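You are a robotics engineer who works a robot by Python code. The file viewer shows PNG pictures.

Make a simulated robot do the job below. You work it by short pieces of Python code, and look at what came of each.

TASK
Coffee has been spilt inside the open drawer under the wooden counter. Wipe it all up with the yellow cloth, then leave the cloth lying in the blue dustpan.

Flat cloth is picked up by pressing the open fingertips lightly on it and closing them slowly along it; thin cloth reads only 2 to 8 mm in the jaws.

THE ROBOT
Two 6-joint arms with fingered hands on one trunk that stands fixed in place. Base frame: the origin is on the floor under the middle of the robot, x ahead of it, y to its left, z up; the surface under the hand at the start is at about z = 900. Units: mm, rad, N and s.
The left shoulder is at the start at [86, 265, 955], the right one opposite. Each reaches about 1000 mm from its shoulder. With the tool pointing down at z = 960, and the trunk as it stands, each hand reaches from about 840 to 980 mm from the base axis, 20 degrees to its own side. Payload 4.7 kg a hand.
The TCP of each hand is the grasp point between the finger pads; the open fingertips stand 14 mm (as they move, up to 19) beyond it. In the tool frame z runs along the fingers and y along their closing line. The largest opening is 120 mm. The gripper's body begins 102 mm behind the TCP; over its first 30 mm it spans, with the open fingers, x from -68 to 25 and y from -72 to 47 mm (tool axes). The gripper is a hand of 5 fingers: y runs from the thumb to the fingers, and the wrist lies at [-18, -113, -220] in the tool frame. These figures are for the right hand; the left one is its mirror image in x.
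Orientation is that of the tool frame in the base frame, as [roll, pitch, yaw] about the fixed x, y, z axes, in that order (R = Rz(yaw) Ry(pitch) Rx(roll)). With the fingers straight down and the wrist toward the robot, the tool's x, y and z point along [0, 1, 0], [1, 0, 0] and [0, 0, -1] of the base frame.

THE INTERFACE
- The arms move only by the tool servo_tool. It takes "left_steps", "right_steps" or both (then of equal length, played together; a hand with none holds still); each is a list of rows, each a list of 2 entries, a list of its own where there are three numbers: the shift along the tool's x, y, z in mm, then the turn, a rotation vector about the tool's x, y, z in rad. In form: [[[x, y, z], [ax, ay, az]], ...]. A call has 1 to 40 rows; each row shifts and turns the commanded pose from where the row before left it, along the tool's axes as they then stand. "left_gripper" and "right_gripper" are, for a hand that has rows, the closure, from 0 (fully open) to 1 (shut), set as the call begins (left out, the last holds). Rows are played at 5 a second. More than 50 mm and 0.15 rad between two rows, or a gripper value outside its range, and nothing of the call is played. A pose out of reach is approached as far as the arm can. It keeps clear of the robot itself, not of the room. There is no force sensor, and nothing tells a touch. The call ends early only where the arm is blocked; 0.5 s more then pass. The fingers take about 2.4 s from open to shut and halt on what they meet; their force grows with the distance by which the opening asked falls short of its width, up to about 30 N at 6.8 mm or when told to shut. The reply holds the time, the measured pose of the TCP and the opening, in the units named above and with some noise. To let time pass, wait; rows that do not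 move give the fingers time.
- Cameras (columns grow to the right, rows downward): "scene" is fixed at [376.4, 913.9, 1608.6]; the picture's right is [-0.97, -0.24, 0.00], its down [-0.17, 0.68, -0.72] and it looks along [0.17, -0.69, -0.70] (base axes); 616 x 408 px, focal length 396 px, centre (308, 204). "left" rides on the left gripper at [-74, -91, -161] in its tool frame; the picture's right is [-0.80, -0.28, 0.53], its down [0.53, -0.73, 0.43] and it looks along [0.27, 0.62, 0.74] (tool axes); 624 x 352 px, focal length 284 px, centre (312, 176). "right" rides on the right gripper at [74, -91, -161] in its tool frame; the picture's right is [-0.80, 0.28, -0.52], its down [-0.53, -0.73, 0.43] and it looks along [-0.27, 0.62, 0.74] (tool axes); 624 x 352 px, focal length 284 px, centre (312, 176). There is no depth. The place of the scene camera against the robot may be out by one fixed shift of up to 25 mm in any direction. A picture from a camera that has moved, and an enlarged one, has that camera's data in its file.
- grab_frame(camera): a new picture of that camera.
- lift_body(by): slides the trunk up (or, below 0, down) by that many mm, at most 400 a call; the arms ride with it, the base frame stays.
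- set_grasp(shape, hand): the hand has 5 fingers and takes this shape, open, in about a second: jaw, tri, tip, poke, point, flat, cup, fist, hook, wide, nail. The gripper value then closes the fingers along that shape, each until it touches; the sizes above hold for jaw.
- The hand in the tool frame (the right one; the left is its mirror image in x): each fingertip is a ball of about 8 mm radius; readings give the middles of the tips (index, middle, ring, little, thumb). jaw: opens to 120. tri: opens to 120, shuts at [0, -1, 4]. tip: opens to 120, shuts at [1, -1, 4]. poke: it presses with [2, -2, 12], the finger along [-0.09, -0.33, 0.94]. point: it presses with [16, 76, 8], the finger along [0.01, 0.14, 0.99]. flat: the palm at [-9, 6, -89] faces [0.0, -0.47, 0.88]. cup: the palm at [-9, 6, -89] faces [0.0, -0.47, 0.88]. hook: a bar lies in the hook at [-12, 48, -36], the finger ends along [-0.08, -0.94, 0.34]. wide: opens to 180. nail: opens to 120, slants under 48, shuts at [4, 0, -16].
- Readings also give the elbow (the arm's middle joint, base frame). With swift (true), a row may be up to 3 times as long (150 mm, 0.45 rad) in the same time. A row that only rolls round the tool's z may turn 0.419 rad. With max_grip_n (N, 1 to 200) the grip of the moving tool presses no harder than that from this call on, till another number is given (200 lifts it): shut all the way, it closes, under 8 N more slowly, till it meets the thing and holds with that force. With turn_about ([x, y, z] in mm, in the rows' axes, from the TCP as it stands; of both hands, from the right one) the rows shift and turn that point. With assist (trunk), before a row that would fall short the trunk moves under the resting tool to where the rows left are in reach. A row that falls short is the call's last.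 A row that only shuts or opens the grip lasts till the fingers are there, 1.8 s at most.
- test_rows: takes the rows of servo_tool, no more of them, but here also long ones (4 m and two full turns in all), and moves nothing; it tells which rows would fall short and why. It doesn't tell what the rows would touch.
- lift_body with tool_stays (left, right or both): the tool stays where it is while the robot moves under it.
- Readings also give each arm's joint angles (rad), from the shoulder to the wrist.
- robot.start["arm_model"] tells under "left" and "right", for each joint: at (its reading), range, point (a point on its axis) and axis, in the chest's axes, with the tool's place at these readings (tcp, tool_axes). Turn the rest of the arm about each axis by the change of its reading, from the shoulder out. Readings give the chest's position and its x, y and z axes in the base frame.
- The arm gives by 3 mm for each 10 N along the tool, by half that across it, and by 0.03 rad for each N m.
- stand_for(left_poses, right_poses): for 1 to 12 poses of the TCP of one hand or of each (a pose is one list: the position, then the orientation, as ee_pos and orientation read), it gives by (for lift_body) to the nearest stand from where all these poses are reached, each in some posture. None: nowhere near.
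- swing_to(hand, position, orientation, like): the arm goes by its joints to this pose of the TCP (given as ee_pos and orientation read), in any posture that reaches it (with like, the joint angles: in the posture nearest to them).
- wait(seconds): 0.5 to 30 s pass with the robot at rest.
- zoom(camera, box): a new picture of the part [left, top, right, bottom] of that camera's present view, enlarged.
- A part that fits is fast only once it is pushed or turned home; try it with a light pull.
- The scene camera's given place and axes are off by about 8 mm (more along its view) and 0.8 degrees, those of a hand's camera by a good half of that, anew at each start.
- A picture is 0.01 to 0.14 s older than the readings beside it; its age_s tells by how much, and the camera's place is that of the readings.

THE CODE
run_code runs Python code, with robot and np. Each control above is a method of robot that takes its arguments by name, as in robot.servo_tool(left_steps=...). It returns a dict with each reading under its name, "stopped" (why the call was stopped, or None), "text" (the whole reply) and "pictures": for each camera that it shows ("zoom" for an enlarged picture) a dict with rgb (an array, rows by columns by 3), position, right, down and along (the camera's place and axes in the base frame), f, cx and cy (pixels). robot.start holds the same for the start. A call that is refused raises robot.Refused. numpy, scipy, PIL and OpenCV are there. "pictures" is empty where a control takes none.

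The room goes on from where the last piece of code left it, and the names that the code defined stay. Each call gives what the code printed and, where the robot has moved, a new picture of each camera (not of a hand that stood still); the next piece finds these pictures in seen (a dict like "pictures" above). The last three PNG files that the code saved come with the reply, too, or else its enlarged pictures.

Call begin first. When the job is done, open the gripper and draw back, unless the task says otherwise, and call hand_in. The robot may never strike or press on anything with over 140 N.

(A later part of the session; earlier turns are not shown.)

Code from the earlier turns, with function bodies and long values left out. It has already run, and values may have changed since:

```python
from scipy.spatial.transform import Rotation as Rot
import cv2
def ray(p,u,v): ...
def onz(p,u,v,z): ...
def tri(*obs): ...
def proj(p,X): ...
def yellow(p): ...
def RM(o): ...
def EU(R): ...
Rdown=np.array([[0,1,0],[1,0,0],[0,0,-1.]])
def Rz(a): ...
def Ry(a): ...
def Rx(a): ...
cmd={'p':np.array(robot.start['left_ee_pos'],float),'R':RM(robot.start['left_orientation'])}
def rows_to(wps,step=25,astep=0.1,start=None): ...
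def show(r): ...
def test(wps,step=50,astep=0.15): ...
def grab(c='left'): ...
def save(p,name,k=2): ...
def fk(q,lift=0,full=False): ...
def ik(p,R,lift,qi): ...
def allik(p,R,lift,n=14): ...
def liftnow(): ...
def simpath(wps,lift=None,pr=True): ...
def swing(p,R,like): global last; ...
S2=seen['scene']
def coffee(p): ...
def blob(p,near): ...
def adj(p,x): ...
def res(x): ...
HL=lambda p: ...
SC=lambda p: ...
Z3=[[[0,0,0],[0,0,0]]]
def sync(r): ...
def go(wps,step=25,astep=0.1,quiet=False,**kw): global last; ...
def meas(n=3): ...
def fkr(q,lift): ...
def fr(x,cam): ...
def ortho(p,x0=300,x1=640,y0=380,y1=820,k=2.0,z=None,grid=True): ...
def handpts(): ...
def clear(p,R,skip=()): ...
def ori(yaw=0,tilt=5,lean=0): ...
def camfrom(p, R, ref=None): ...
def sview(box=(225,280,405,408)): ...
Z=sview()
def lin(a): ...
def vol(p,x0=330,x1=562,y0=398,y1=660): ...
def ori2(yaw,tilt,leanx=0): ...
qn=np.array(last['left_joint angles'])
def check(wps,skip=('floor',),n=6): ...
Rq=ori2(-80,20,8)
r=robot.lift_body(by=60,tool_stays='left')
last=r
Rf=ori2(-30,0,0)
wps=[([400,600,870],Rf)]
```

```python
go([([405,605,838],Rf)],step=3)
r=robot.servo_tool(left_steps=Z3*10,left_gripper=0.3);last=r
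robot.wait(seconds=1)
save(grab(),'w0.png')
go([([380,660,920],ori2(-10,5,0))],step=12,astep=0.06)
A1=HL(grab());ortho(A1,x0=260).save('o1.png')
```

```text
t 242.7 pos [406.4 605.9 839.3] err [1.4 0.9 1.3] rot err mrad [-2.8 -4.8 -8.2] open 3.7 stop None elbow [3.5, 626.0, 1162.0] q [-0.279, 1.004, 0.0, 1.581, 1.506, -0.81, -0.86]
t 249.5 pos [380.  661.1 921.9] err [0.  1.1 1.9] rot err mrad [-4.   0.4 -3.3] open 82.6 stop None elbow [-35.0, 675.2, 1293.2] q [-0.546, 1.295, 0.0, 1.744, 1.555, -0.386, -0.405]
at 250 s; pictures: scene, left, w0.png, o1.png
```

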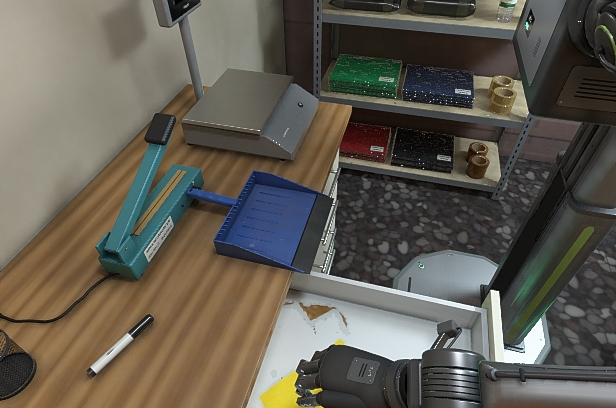

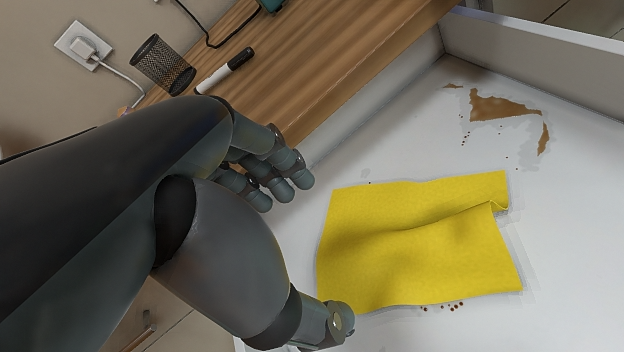

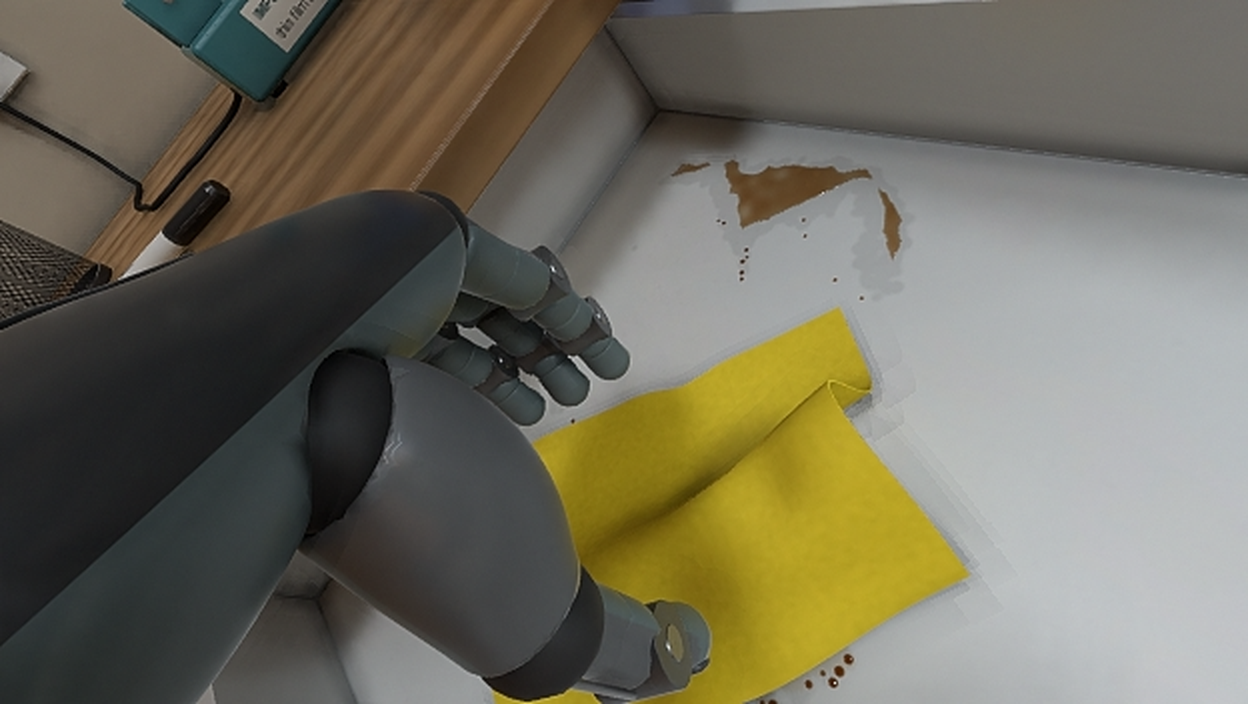

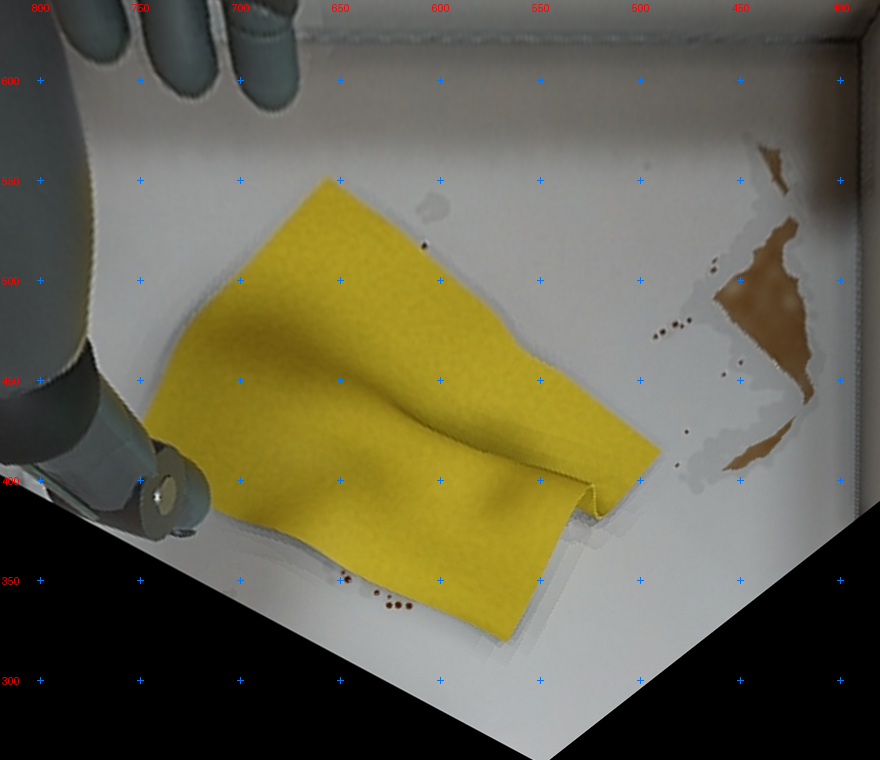

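```python
Rf=ori2(-25,0.7,0)
go([([410,570,830],Rf)],step=12,astep=0.06,left_gripper=0.55)
go([([410,570,785],Rf)],step=6)
go([([410,570,771],Rf)],step=2)
save(grab(),'w0.png')
r=robot.servo_tool(left_steps=Z3*8,left_gripper=0.1);last=r;show(r)
save(grab(),'w1.png')
```

```text
t 252.3 pos [411.1 570.5 832.1] err [1.1 0.5 2.1] rot err mrad [-3.4  2.3 -9.5] open 54.0 stop None elbow [-5.7, 611.0, 1143.2] q [-0.291, 0.935, 0.0, 1.676, 1.309, -0.782, -0.639]
t 254.4 pos [410.2 570.3 787.3] err [0.2 0.3 2.3] rot err mrad [-4.6 -0.4 -8.5] open 53.9 stop None elbow [0.3, 586.3, 1113.1] q [-0.258, 0.845, 0.0, 1.567, 1.307, -0.782, -0.761]
t 256.3 pos [410.8 571.8 775.7] err [0.8 1.8 4.7] rot err mrad [-1.5  1.4 -9.5] open 54.3 stop None elbow [5.2, 580.2, 1103.5] q [-0.246, 0.822, 0.0, 1.531, 1.309, -0.782, -0.798]
t 260.5 pos [411.1 569.6 775.5] err [ 1.1 -0.4  4.5] rot err mrad [-1.1  2.3 -9.5] open 87.8 stop None elbow [3.3, 578.0, 1101.9] q [-0.246, 0.822, 0.0, 1.531, 1.307, -0.782, -0.798]
at 261 s; pictures: scene, left, w0.png, w1.png
```

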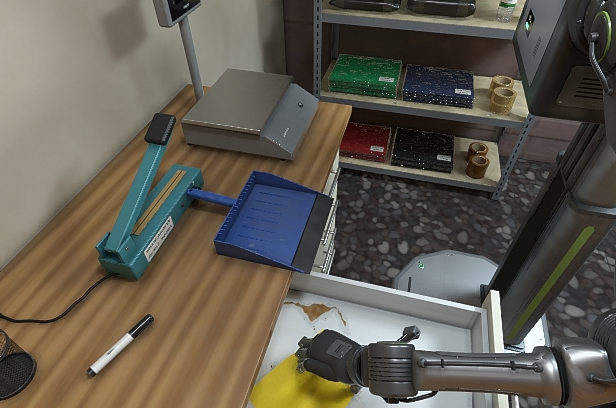

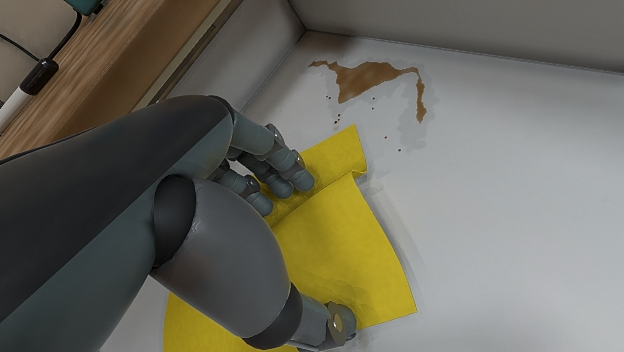

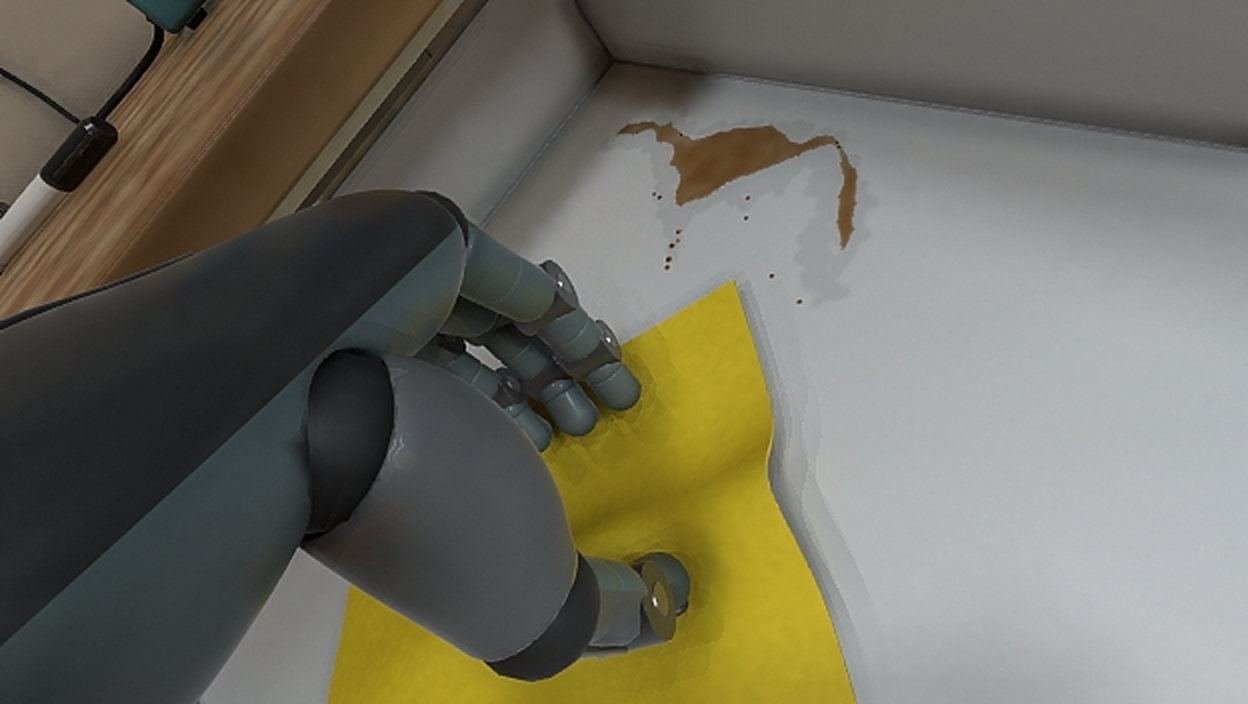

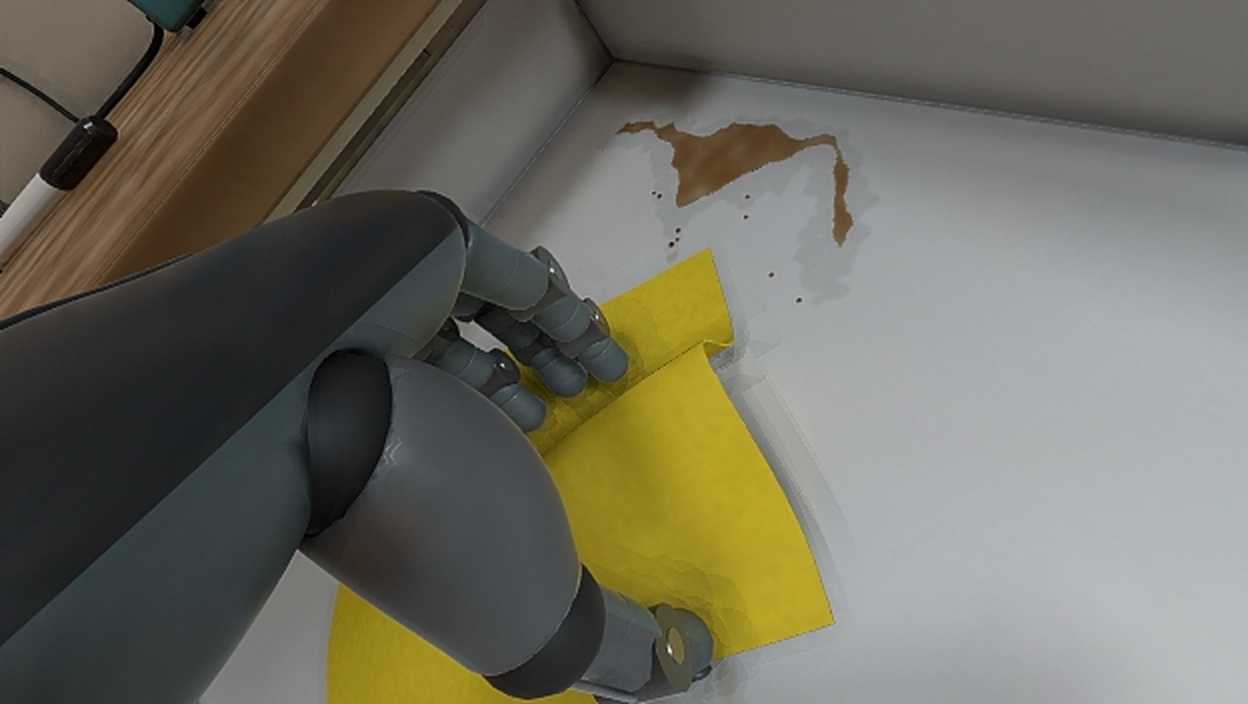

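```python
go([([410,570,800],Rf)],step=4)
go([([380,660,920],ori2(-10,5,0))],step=12,astep=0.06)
A1=HL(grab());ortho(A1,x0=260).save('o1.png')
```

```text
t 263.0 pos [411.4 569.4 803.4] err [ 1.4 -0.6  3.4] rot err mrad [-3.4  2.3 -5.5] open 106.7 stop None elbow [0.5, 593.2, 1117.8] q [-0.271, 0.874, 0.0, 1.606, 1.304, -0.784, -0.717]
t 266.0 pos [380.7 661.5 923.2] err [0.7 1.5 3.2] rot err mrad [-1.4 -2.1 -9.3] open 106.7 stop None elbow [-38.2, 670.6, 1292.3] q [-0.55, 1.297, 0.0, 1.742, 1.562, -0.38, -0.419]
at 266 s; pictures: scene, left, o1.png
```

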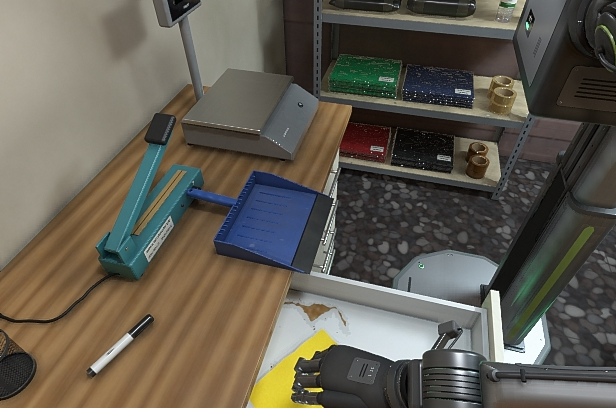

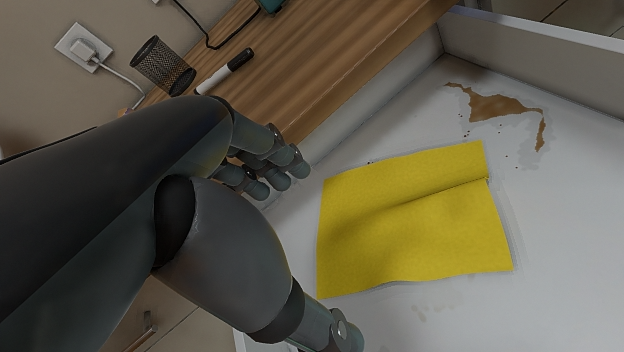

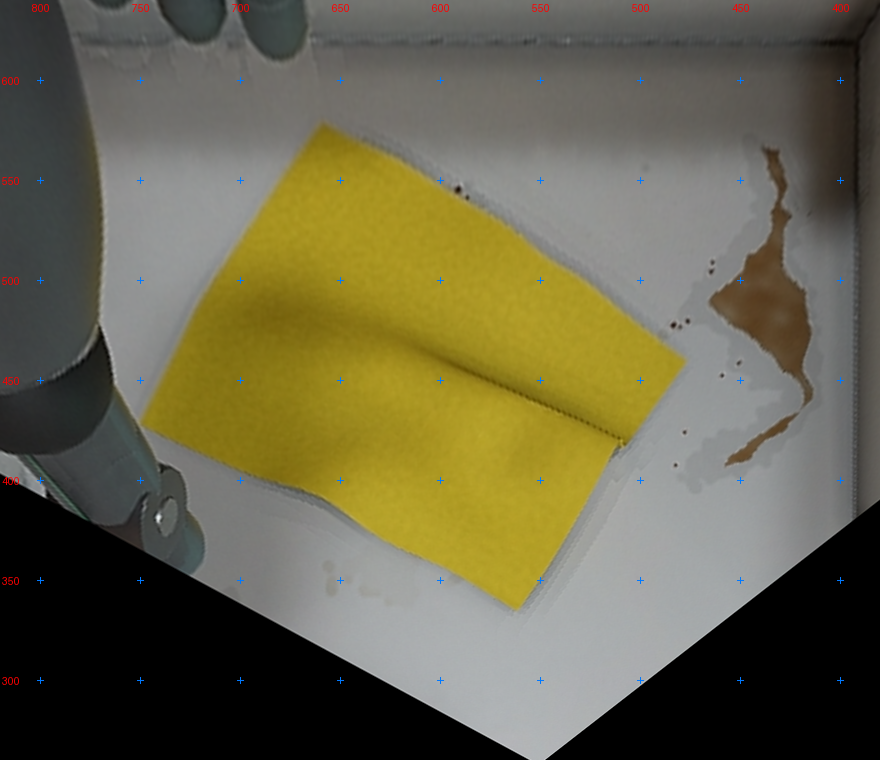

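```python
Rf=ori2(-20,0.7,0)
r=robot.servo_tool(left_steps=Z3*3,left_gripper=0.4);last=r
wps=[([435,603,830],Rf),([435,603,785],Rf)];check(wps)
go(wps,step=10,astep=0.06)
go([([435,603,771.5],Rf)],step=2)
Rf2=ori2(-50,0.7,0)
wps=[([435,618,771.5],Rf2)];check(wps)
go(wps,step=2,astep=0.025)
A1=HL(grab());ortho(A1,x0=260).save('o1.png');ortho(sview((225,270,445,408)),x0=260).save('o2.png')
```

```text
clearance {'counter': (34, 'fing')}
t 271.5 pos [435.7 604.  787.1] err [0.7 1.  2.1] rot err mrad [-4.2  0.1 -0.7] open 71.6 stop None elbow [25.1, 590.7, 1109.8] q [-0.199, 0.859, 0.0, 1.464, 1.318, -0.761, -0.726]
t 273.1 pos [436.8 602.7 776.2] err [ 1.8 -0.3  4.7] rot err mrad [-2.4 -0.6 -0.7] open 71.6 stop None elbow [26.6, 584.8, 1100.4] q [-0.188, 0.838, 0.0, 1.435, 1.318, -0.759, -0.757]
clearance {'counter': (20, 'body')}
t 278.2 pos [437.  618.3 775.5] err [2.  0.3 4. ] rot err mrad [-0.8  1.9 -6.1] open 57.5 stop None elbow [91.8, 592.3, 1111.8] q [-0.024, 0.862, 0.0, 1.148, 1.6, -1.124, -1.475]
at 280 s; pictures: scene, left, o1.png, o2.png
```

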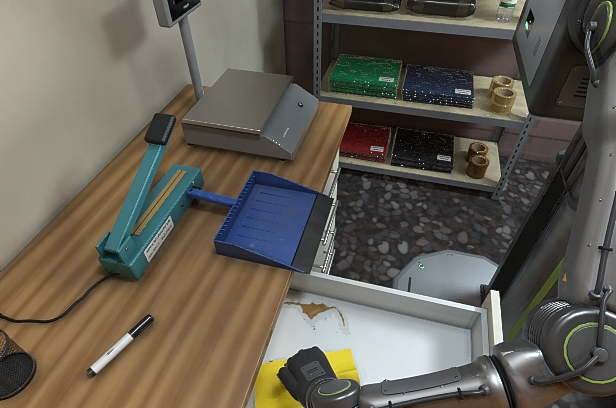

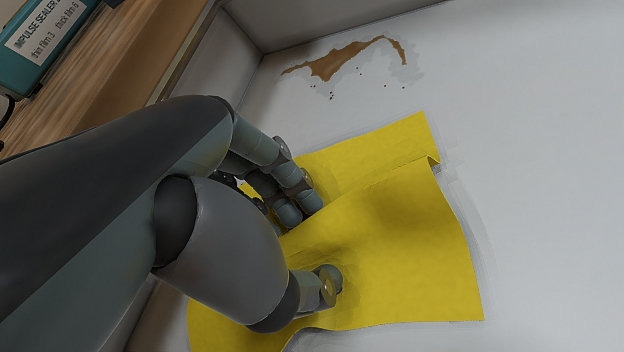

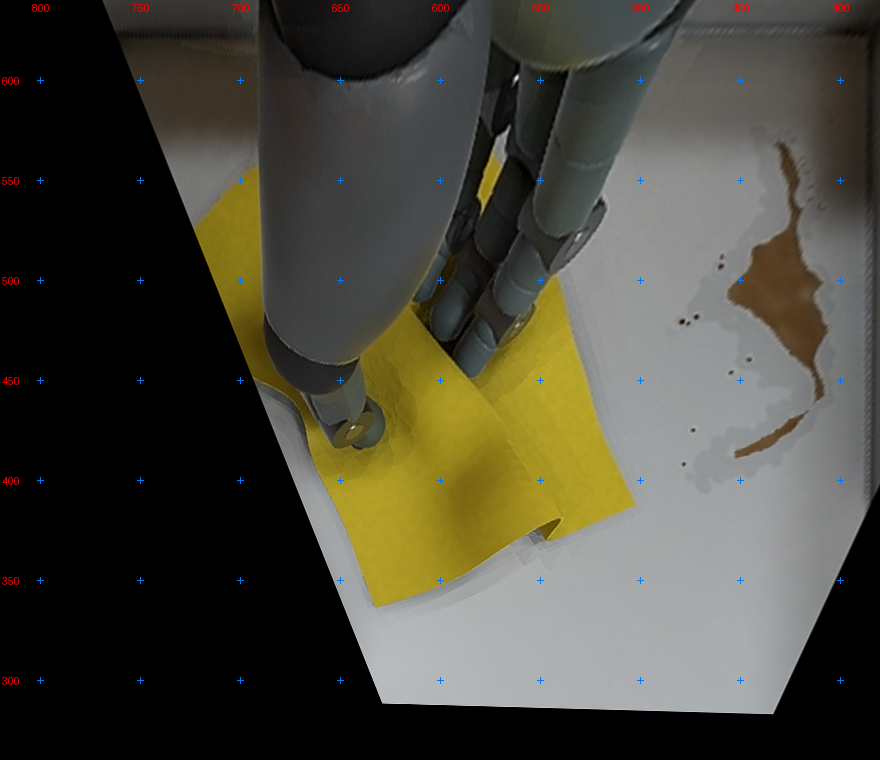

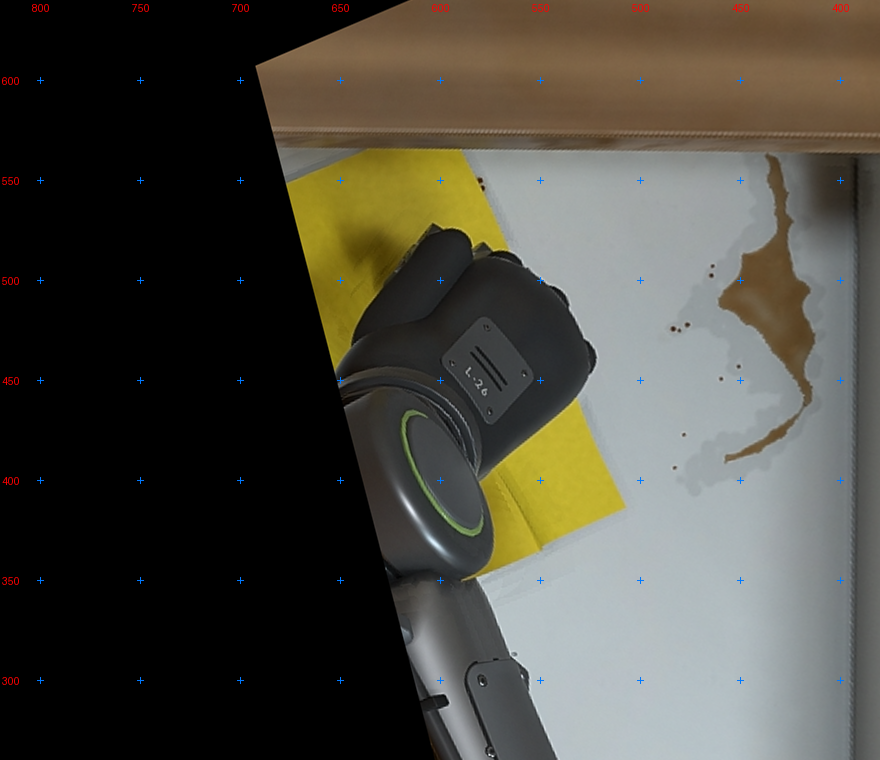

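```python
Rp=ori2(-74,0.7,3)
wps=[([447,590,771.5],Rp),([447,565,771.5],Rp)];check(wps);simpath(wps)
go(wps,step=2,astep=0.025)
ortho(sview((245,270,385,380)),x0=340,x1=590,y0=385,y1=620,k=3).save('o1.png')
go([([447,525,771.5],Rp)],step=1)
Za=sview((245,270,385,380));
robot.wait(seconds=8)
Zb=sview((245,270,385,380))
ortho(Za,x0=340,x1=590,y0=385,y1=620,k=3).save('o2.png');ortho(Zb,x0=340,x1=590,y0=385,y1=620,k=3).save('o3.png')
```

```text
clearance {'counter': (16, 'body')}
[438. 611. 772.] e 0.0 q [0.02, 0.84, 0.0, 1.09, 1.59, -1.19, -1.59] elbow [ 109.  584. 1106.] wrist [385. 717. 990.]
[441. 604. 772.] e 0.0 q [0.04, 0.83, 0.0, 1.07, 1.58, -1.25, -1.68] elbow [ 120.  581. 1104.] wrist [396. 714. 990.]
[444. 597. 772.] e 0.0 q [0.07, 0.82, 0.0, 1.05, 1.56, -1.31, -1.76] elbow [ 131.  577. 1102.] wrist [408. 711. 989.]
[447. 590. 772.] e 0.0 q [0.1, 0.8, 0.0, 1.03, 1.53, -1.37, -1.85] elbow [ 143.  573. 1100.] wrist [421. 706. 989.]
[447. 584. 772.] e 0.0 q [0.09, 0.8, 0.0, 1.05, 1.53, -1.37, -1.83] elbow [ 139.  572. 1097.] wrist [421. 700. 989.]
[447. 578. 772.] e 0.0 q [0.09, 0.79, 0.0, 1.08, 1.52, -1.36, -1.81] elbow [ 136.  570. 1095.] wrist [421. 694. 989.]
[447. 571. 772.] e 0.0 q [0.08, 0.79, 0.0, 1.1, 1.51, -1.36, -1.79] elbow [ 134.  569. 1093.] wrist [421. 688. 989.]
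[447. 565. 772.] e 0.0 q [0.07, 0.78, 0.0, 1.12, 1.5, -1.35, -1.78] elbow [ 131.  567. 1091.] wrist [421. 681. 989.]
t 286.4 pos [447.9 567.9 776.2] err [0.9 2.9 4.7] rot err mrad [ 3.   4.3 -4.4] open 39.6 stop None elbow [125.1, 570.1, 1091.0] q [0.059, 0.796, 0.0, 1.159, 1.51, -1.354, -1.752]
t 294.7 pos [447.3 525.1 775.6] err [0.3 0.1 4.1] rot err mrad [ 3.5  2.4 -4.4] open 39.6 stop None elbow [107.8, 558.8, 1079.3] q [0.023, 0.752, 0.0, 1.295, 1.45, -1.333, -1.646]
at 303 s; pictures: scene, left, o1.png, o2.png, o3.png
```

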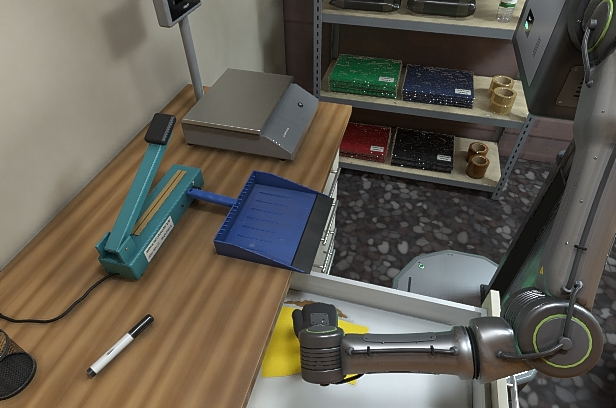

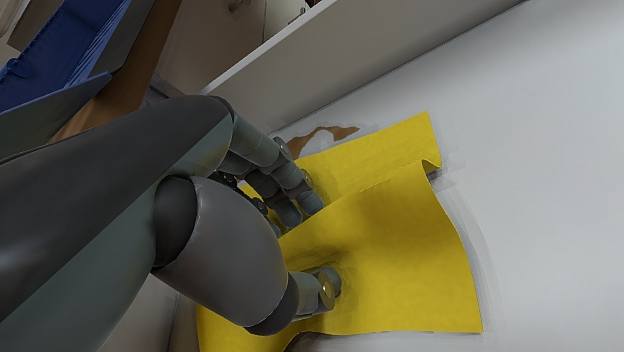

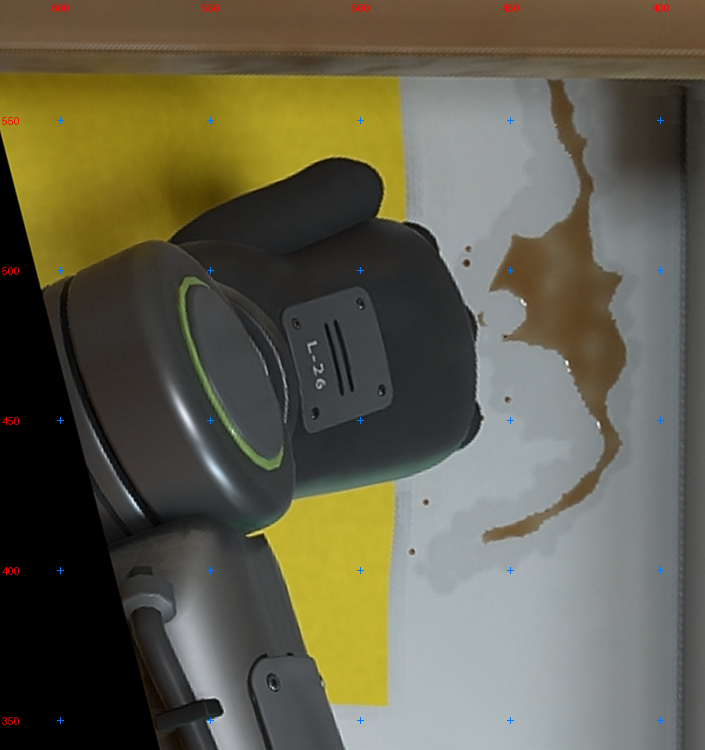

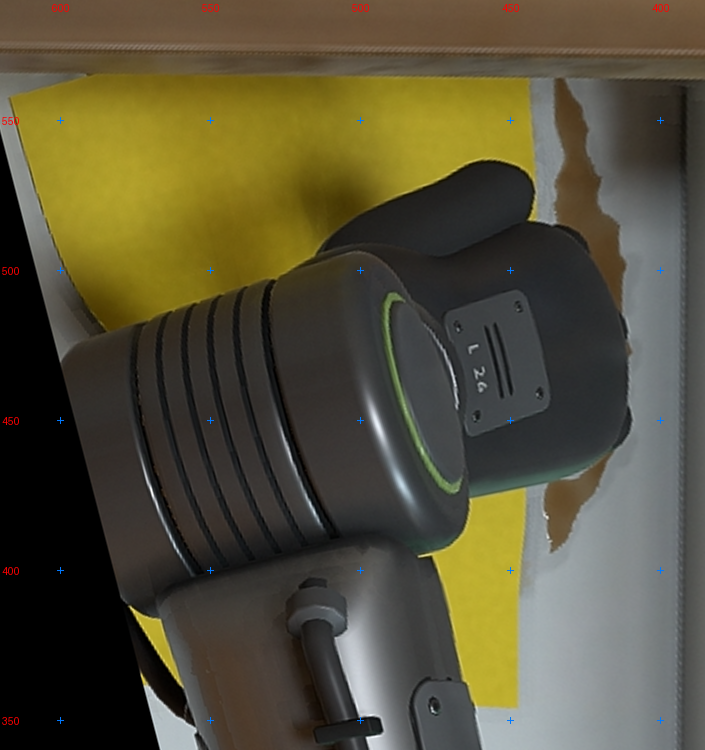

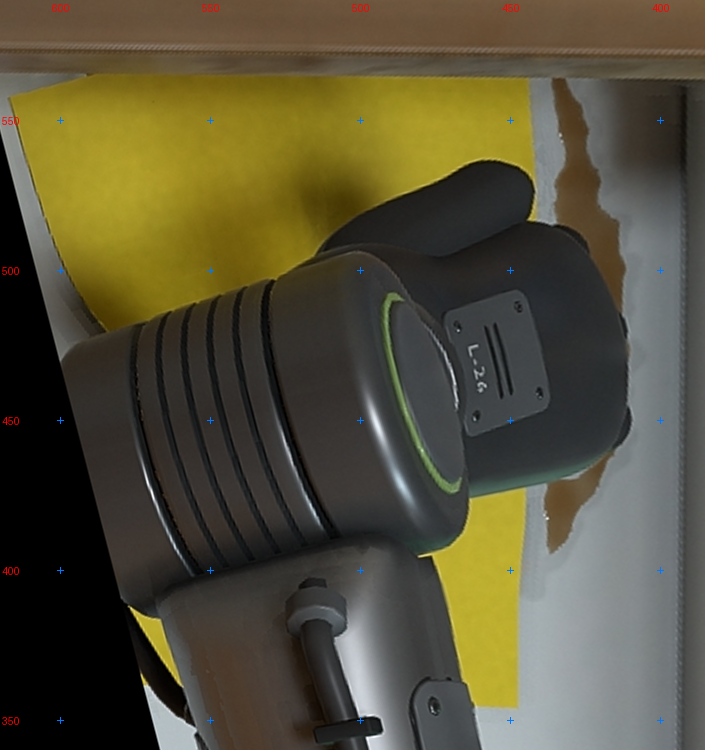

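```python
go([([447,525,800],Rp)],step=4)
Rv=ori2(-25,3,0)
wps=[([420,600,860],ori2(-55,3,0)),([380,660,880],Rv)];check(wps)
go(wps,step=12,astep=0.06)
Zc=sview((245,270,385,380));ortho(Zc,x0=340,x1=590,y0=385,y1=620,k=3).save('o1.png')
A1=HL(grab());ortho(A1,x0=300,x1=640,y0=380,y1=700,k=2.5).save('o2.png')
print(vol(Z,380,562,398,475)[0],vol(Zc,380,562,398,440)[0],vol(Z,380,530,398,475)[0],vol(Zc,380,530,398,440)[0])
```

```text
t 305.2 pos [448.  525.3 803.3] err [1.  0.3 3.3] rot err mrad [ 0.4  2.5 -3.6] open 69.6 stop None elbow [104.9, 573.2, 1090.5] q [0.003, 0.796, 0.0, 1.375, 1.484, -1.342, -1.58]
clearance {'counter': (17, 'body')}
t 309.3 pos [381.1 658.8 885.3] err [ 1.1 -1.2  5.3] rot err mrad [-3.7  1.5 -3.5] open 69.7 stop None elbow [-17.7, 658.4, 1237.1] q [-0.41, 1.178, 0.0, 1.569, 1.813, -0.653, -0.962]
1510.70777806247 644.4338241138423 1289.7085786975713 612.001542964508
at 309 s; pictures: scene, left, o1.png, o2.png
```

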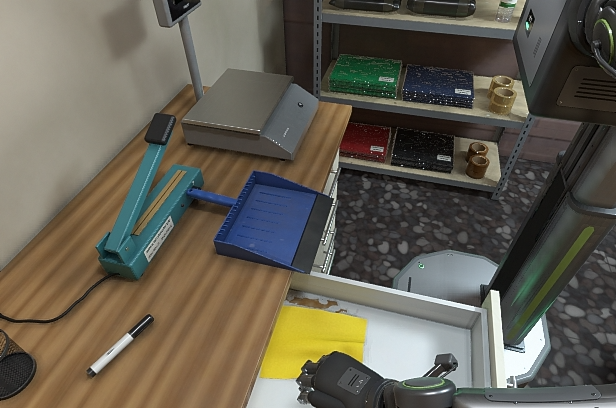

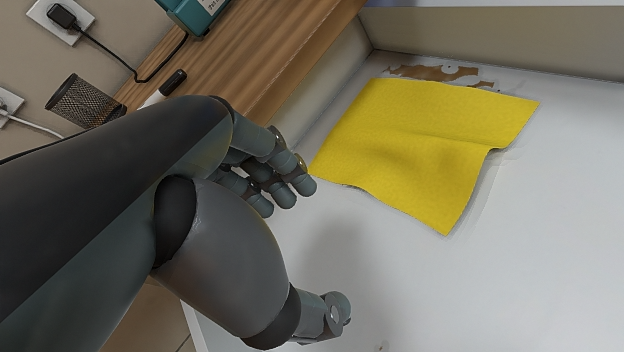

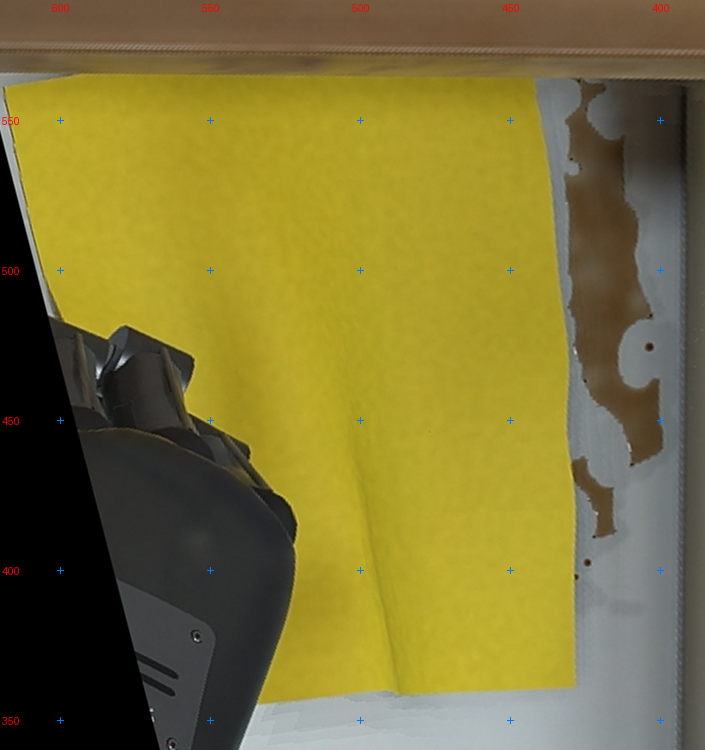

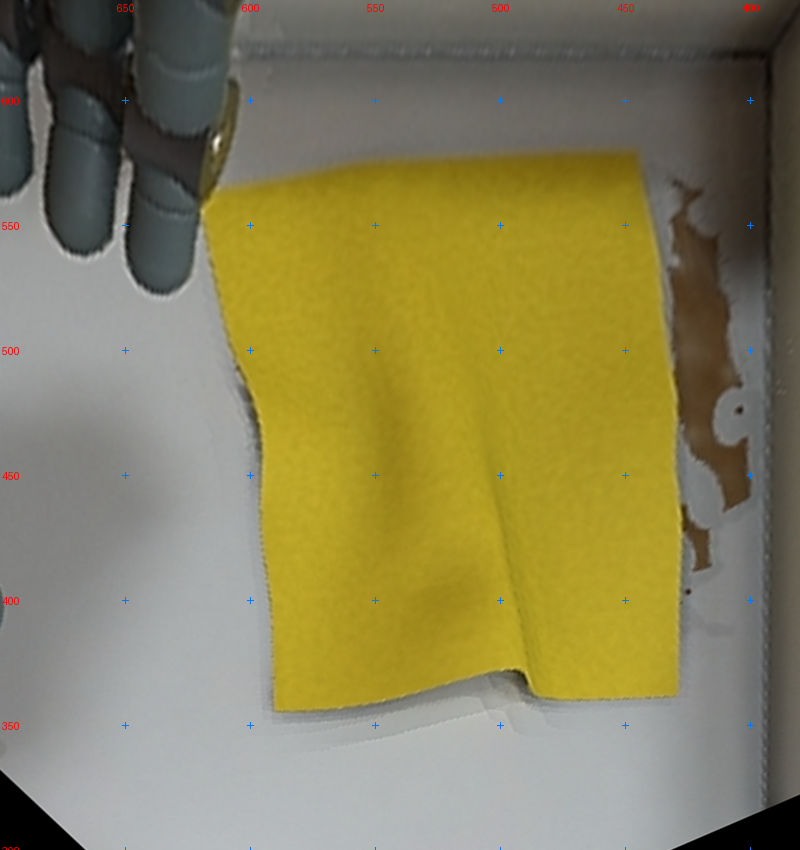

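```python
def vol2(p,x0=380,x1=560,y0=397,y1=480):
    im=np.array(ortho(p,x0,x1,y0,y1,k=2,grid=False));a=lin(im.astype(float))
    hsv=cv2.cvtColor(im,cv2.COLOR_RGB2HSV)
    m=(hsv[...,0]<21)&(hsv[...,1]>95)
    t=np.log(a[...,0]/a[...,1])+0.06
    return m.sum()/4,(t*m).sum()/4,t[m].mean()
print(vol2(Z),vol2(Zc),vol2(SC(S2),420,500,560,640))
z=robot.zoom(camera='left',box=[375,45,515,115])
z=robot.zoom(camera='scene',box=[275,280,365,335])
```

```text
(np.float64(1882.0), np.float64(1059.051307273384), np.float64(0.5627265182111497)) (np.float64(1893.75), np.float64(1004.9961011109592), np.float64(0.5306910104876352)) (np.float64(1939.25), np.float64(4170.906846850427), np.float64(2.150783471368017))
at 309 s; pictures: 260_zoom.png, 261_zoom.png
```

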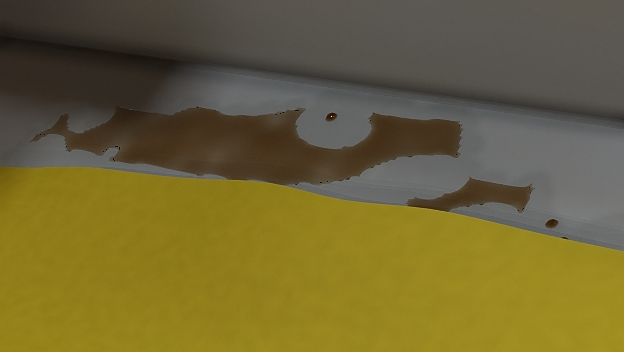

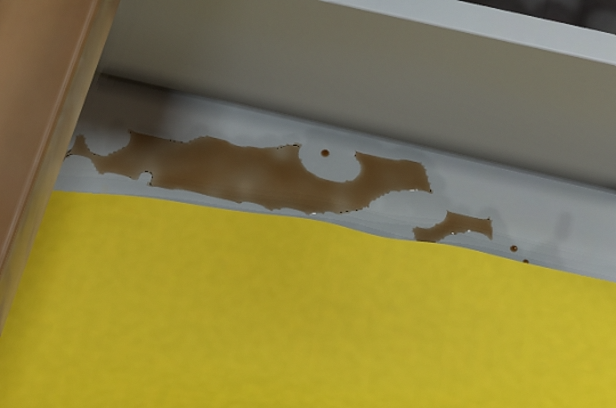

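```python
# finger outline in the tool frame from the picture of the shut hand
c=camfrom([0,0,0],np.eye(3))
for nm,uv,xp in (('PIP',(292.5,170),-16),('DIP',(317.5,202),-15),('tip',(325,226),-10),('MCP',(232,128),-16)):
    o,d=ray(c,*uv);print(nm,o+d*(xp-o[0])/d[0])
Rk=ori2(-87,0.7,2)
r=robot.servo_tool(left_steps=Z3*3,left_gripper=0.62);last=r
wps=[([420,580,860],ori2(-60,1,1)),([450,497,810],Rk),([450,497,785],Rk)];check(wps)
go(wps,step=10,astep=0.06)
go([([450,497,771.5],Rk)],step=2)
save(grab(),'w0.png')
r=robot.servo_tool(left_steps=Z3*10,left_gripper=1.0);last=r;print(r['left_ee_pos'],r['left_opening'],r['left_fingertips'])
ortho(sview((245,270,385,380)),x0=340,x1=590,y0=385,y1=620,k=3).save('o1.png')
```

```text
PIP [-16.   34.7 -31.2]
DIP [-15.   20.1  -5.2]
tip [-10.    6.7   5.6]
MCP [-16.   30.6 -86.8]
clearance {'counter': (19, 'body'), 'lip': (13, 'fing')}
t 316.5 pos [450.3 496.4 789.1] err [ 0.3 -0.6  4.1] rot err mrad [-2.9  6.7 -2.5] open 45.0 stop None elbow [133.5, 544.1, 1072.8] q [0.08, 0.717, 0.0, 1.325, 1.382, -1.515, -1.728]
t 318.6 pos [449.3 496.8 776.8] err [-0.7 -0.2  5.3] rot err mrad [-2.8  4.7 -2.5] open 45.0 stop None elbow [138.5, 539.9, 1069.3] q [0.089, 0.7, 0.0, 1.285, 1.367, -1.506, -1.759]
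[449.3, 496.8, 776.7] 0.1 [[-8.1, 5.5, 4.5], [15.5, -0.6, 4.2], [31.0, 1.6, 0.9], [50.8, 4.2, -13.3], [0.7, -2.3, 2.6]]
at 323 s; pictures: scene, left, w0.png, o1.png
```

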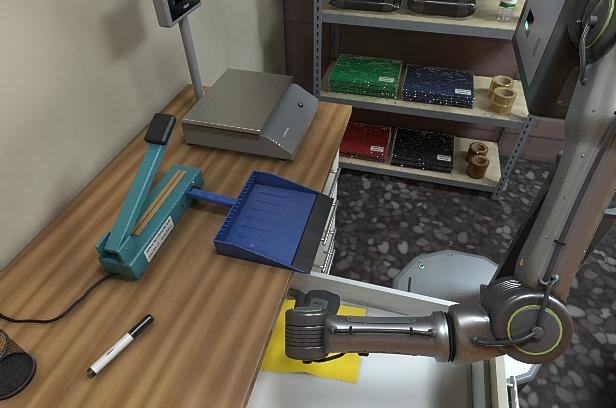

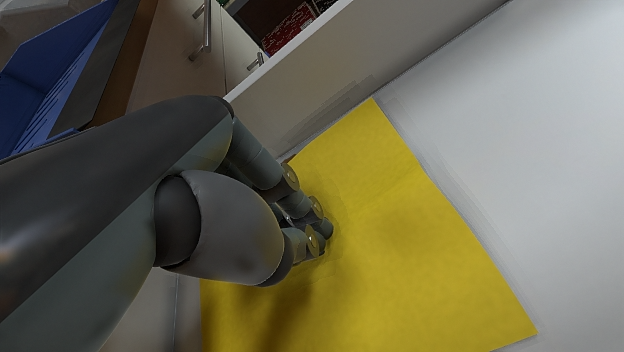

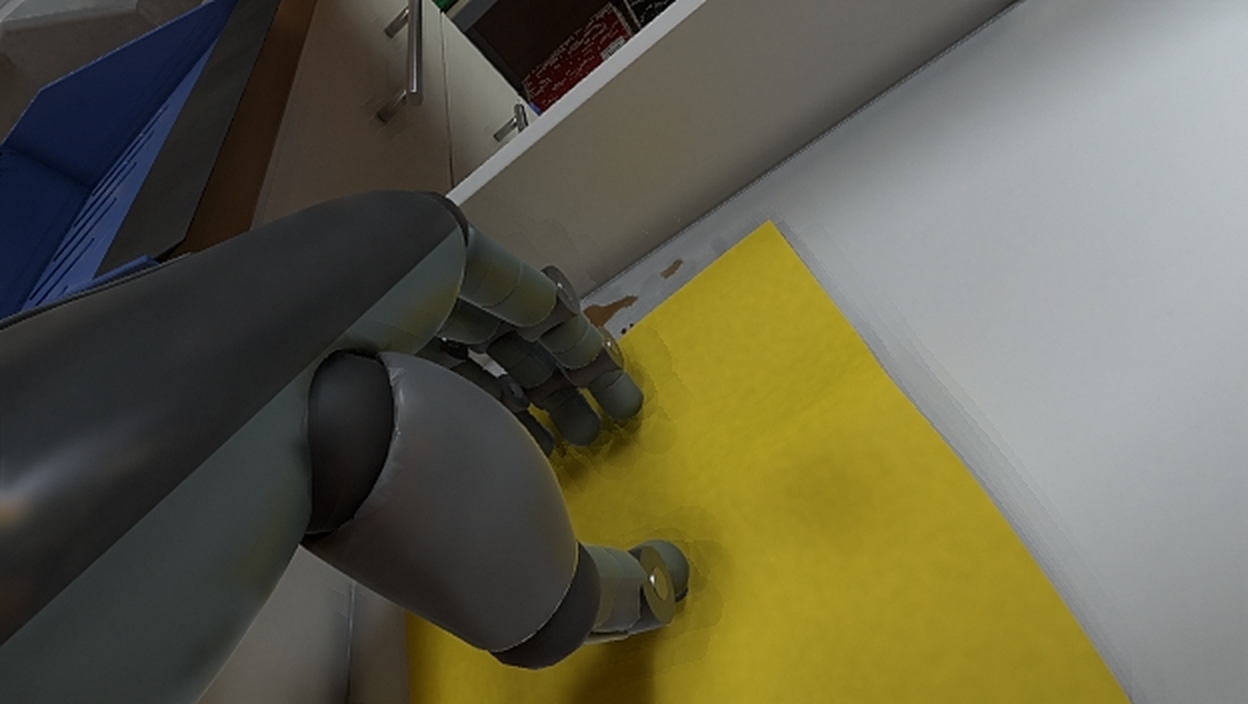

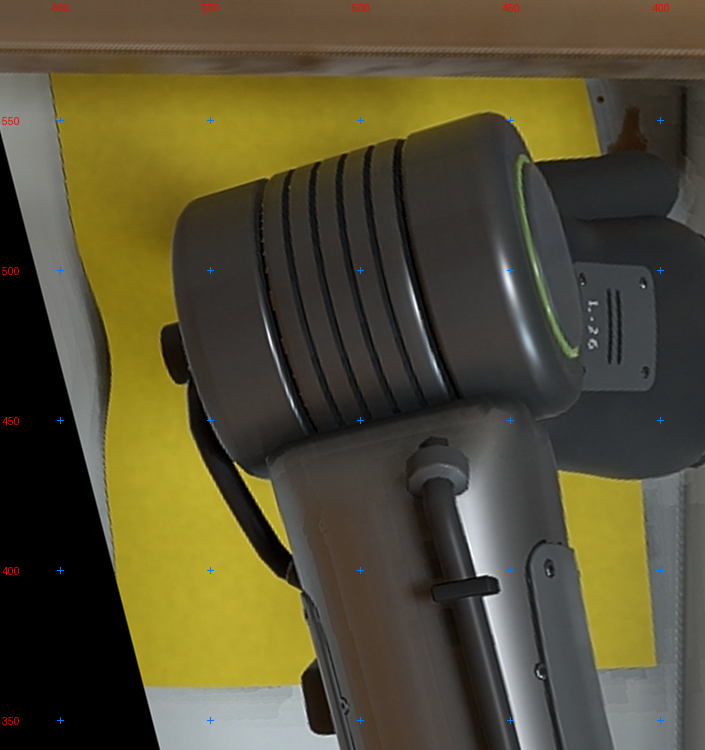

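```python
go([([450,497,800],Rk)],step=4)
wps=[([420,580,860],ori2(-55,3,0)),([380,640,880],Rv)];check(wps)
go(wps,step=12,astep=0.06,left_gripper=0.4)
def survey(tag=''):
    global Zs,As
    Zs=sview((245,270,385,380));ortho(Zs,x0=320,x1=590,y0=385,y1=620,k=3).save('o1.png')
    As=HL(grab());ortho(As,x0=300,x1=640,y0=380,y1=700,k=2.5).save('o2.png')
    print(tag,vol2(Zs,340,560,393,480))
survey()
save(robot.zoom(camera='left',box=[360,30,560,130])['pictures']['zoom'],'w.png',2)
```

```text
t 326.8 pos [450.4 495.4 804.1] err [ 0.4 -1.6  4.1] rot err mrad [-2.8  4.7 -2.5] open 0.1 stop None elbow [132.7, 552.6, 1076.6] q [0.073, 0.737, 0.0, 1.37, 1.4, -1.522, -1.688]
clearance {'counter': (19, 'body'), 'lip': (17, 'body')}
t 331.6 pos [379.9 638.3 884.1] err [-0.1 -1.7  4.1] rot err mrad [-4.6 -0.3 -5.5] open 72.1 stop None elbow [-24.0, 655.2, 1234.4] q [-0.424, 1.166, 0.0, 1.635, 1.73, -0.632, -0.871]
 (np.float64(1455.5), np.float64(911.4862383460886), np.float64(0.6262358216050077))
at 332 s; pictures: scene, left, o1.png, o2.png, w.png
```

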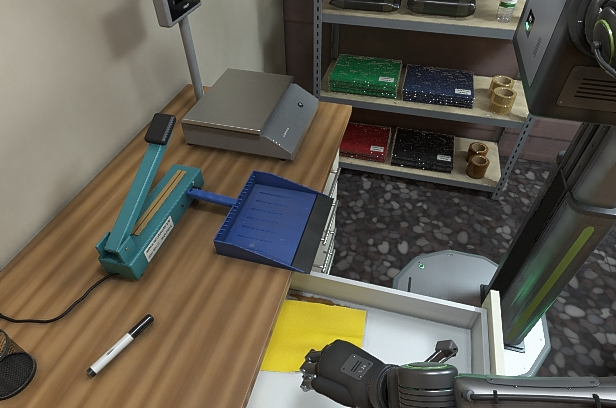

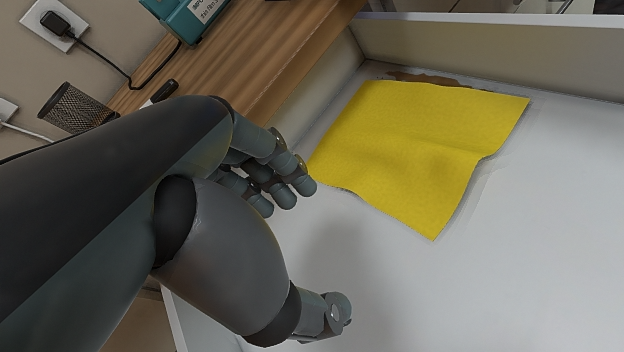

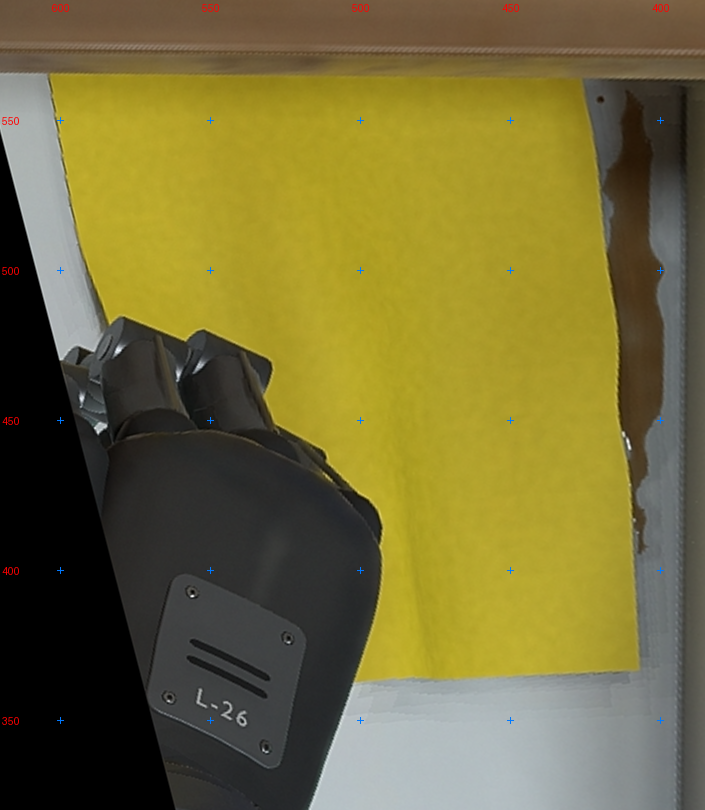

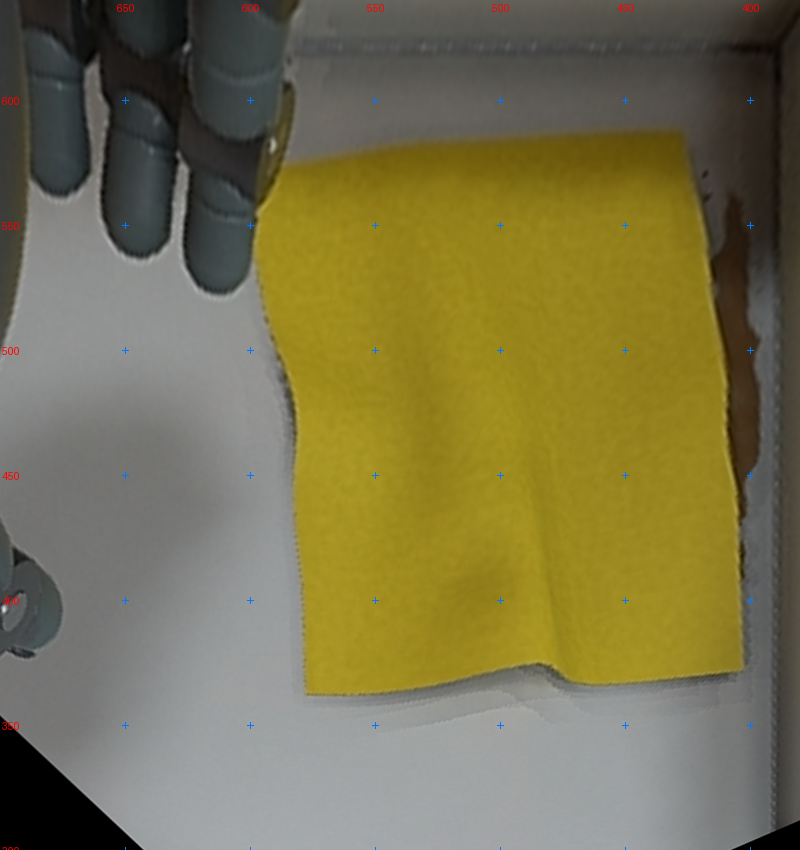

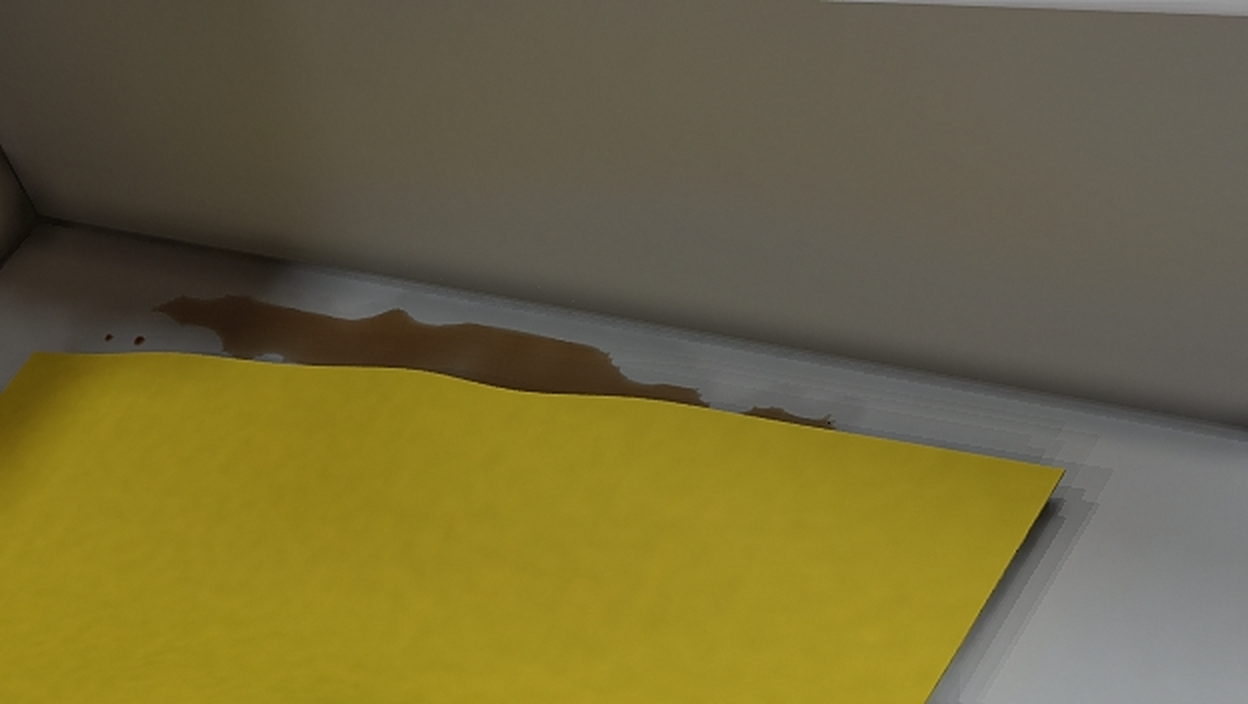

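```python
robot.wait(seconds=30)
survey('after 30 s')
save(robot.zoom(camera='left',box=[360,30,560,130])['pictures']['zoom'],'w.png',2)
```

```text
after 30 s (np.float64(1454.25), np.float64(908.2268203831435), np.float64(0.62453279723785))
at 362 s; pictures: scene, o1.png, o2.png, w.png
```

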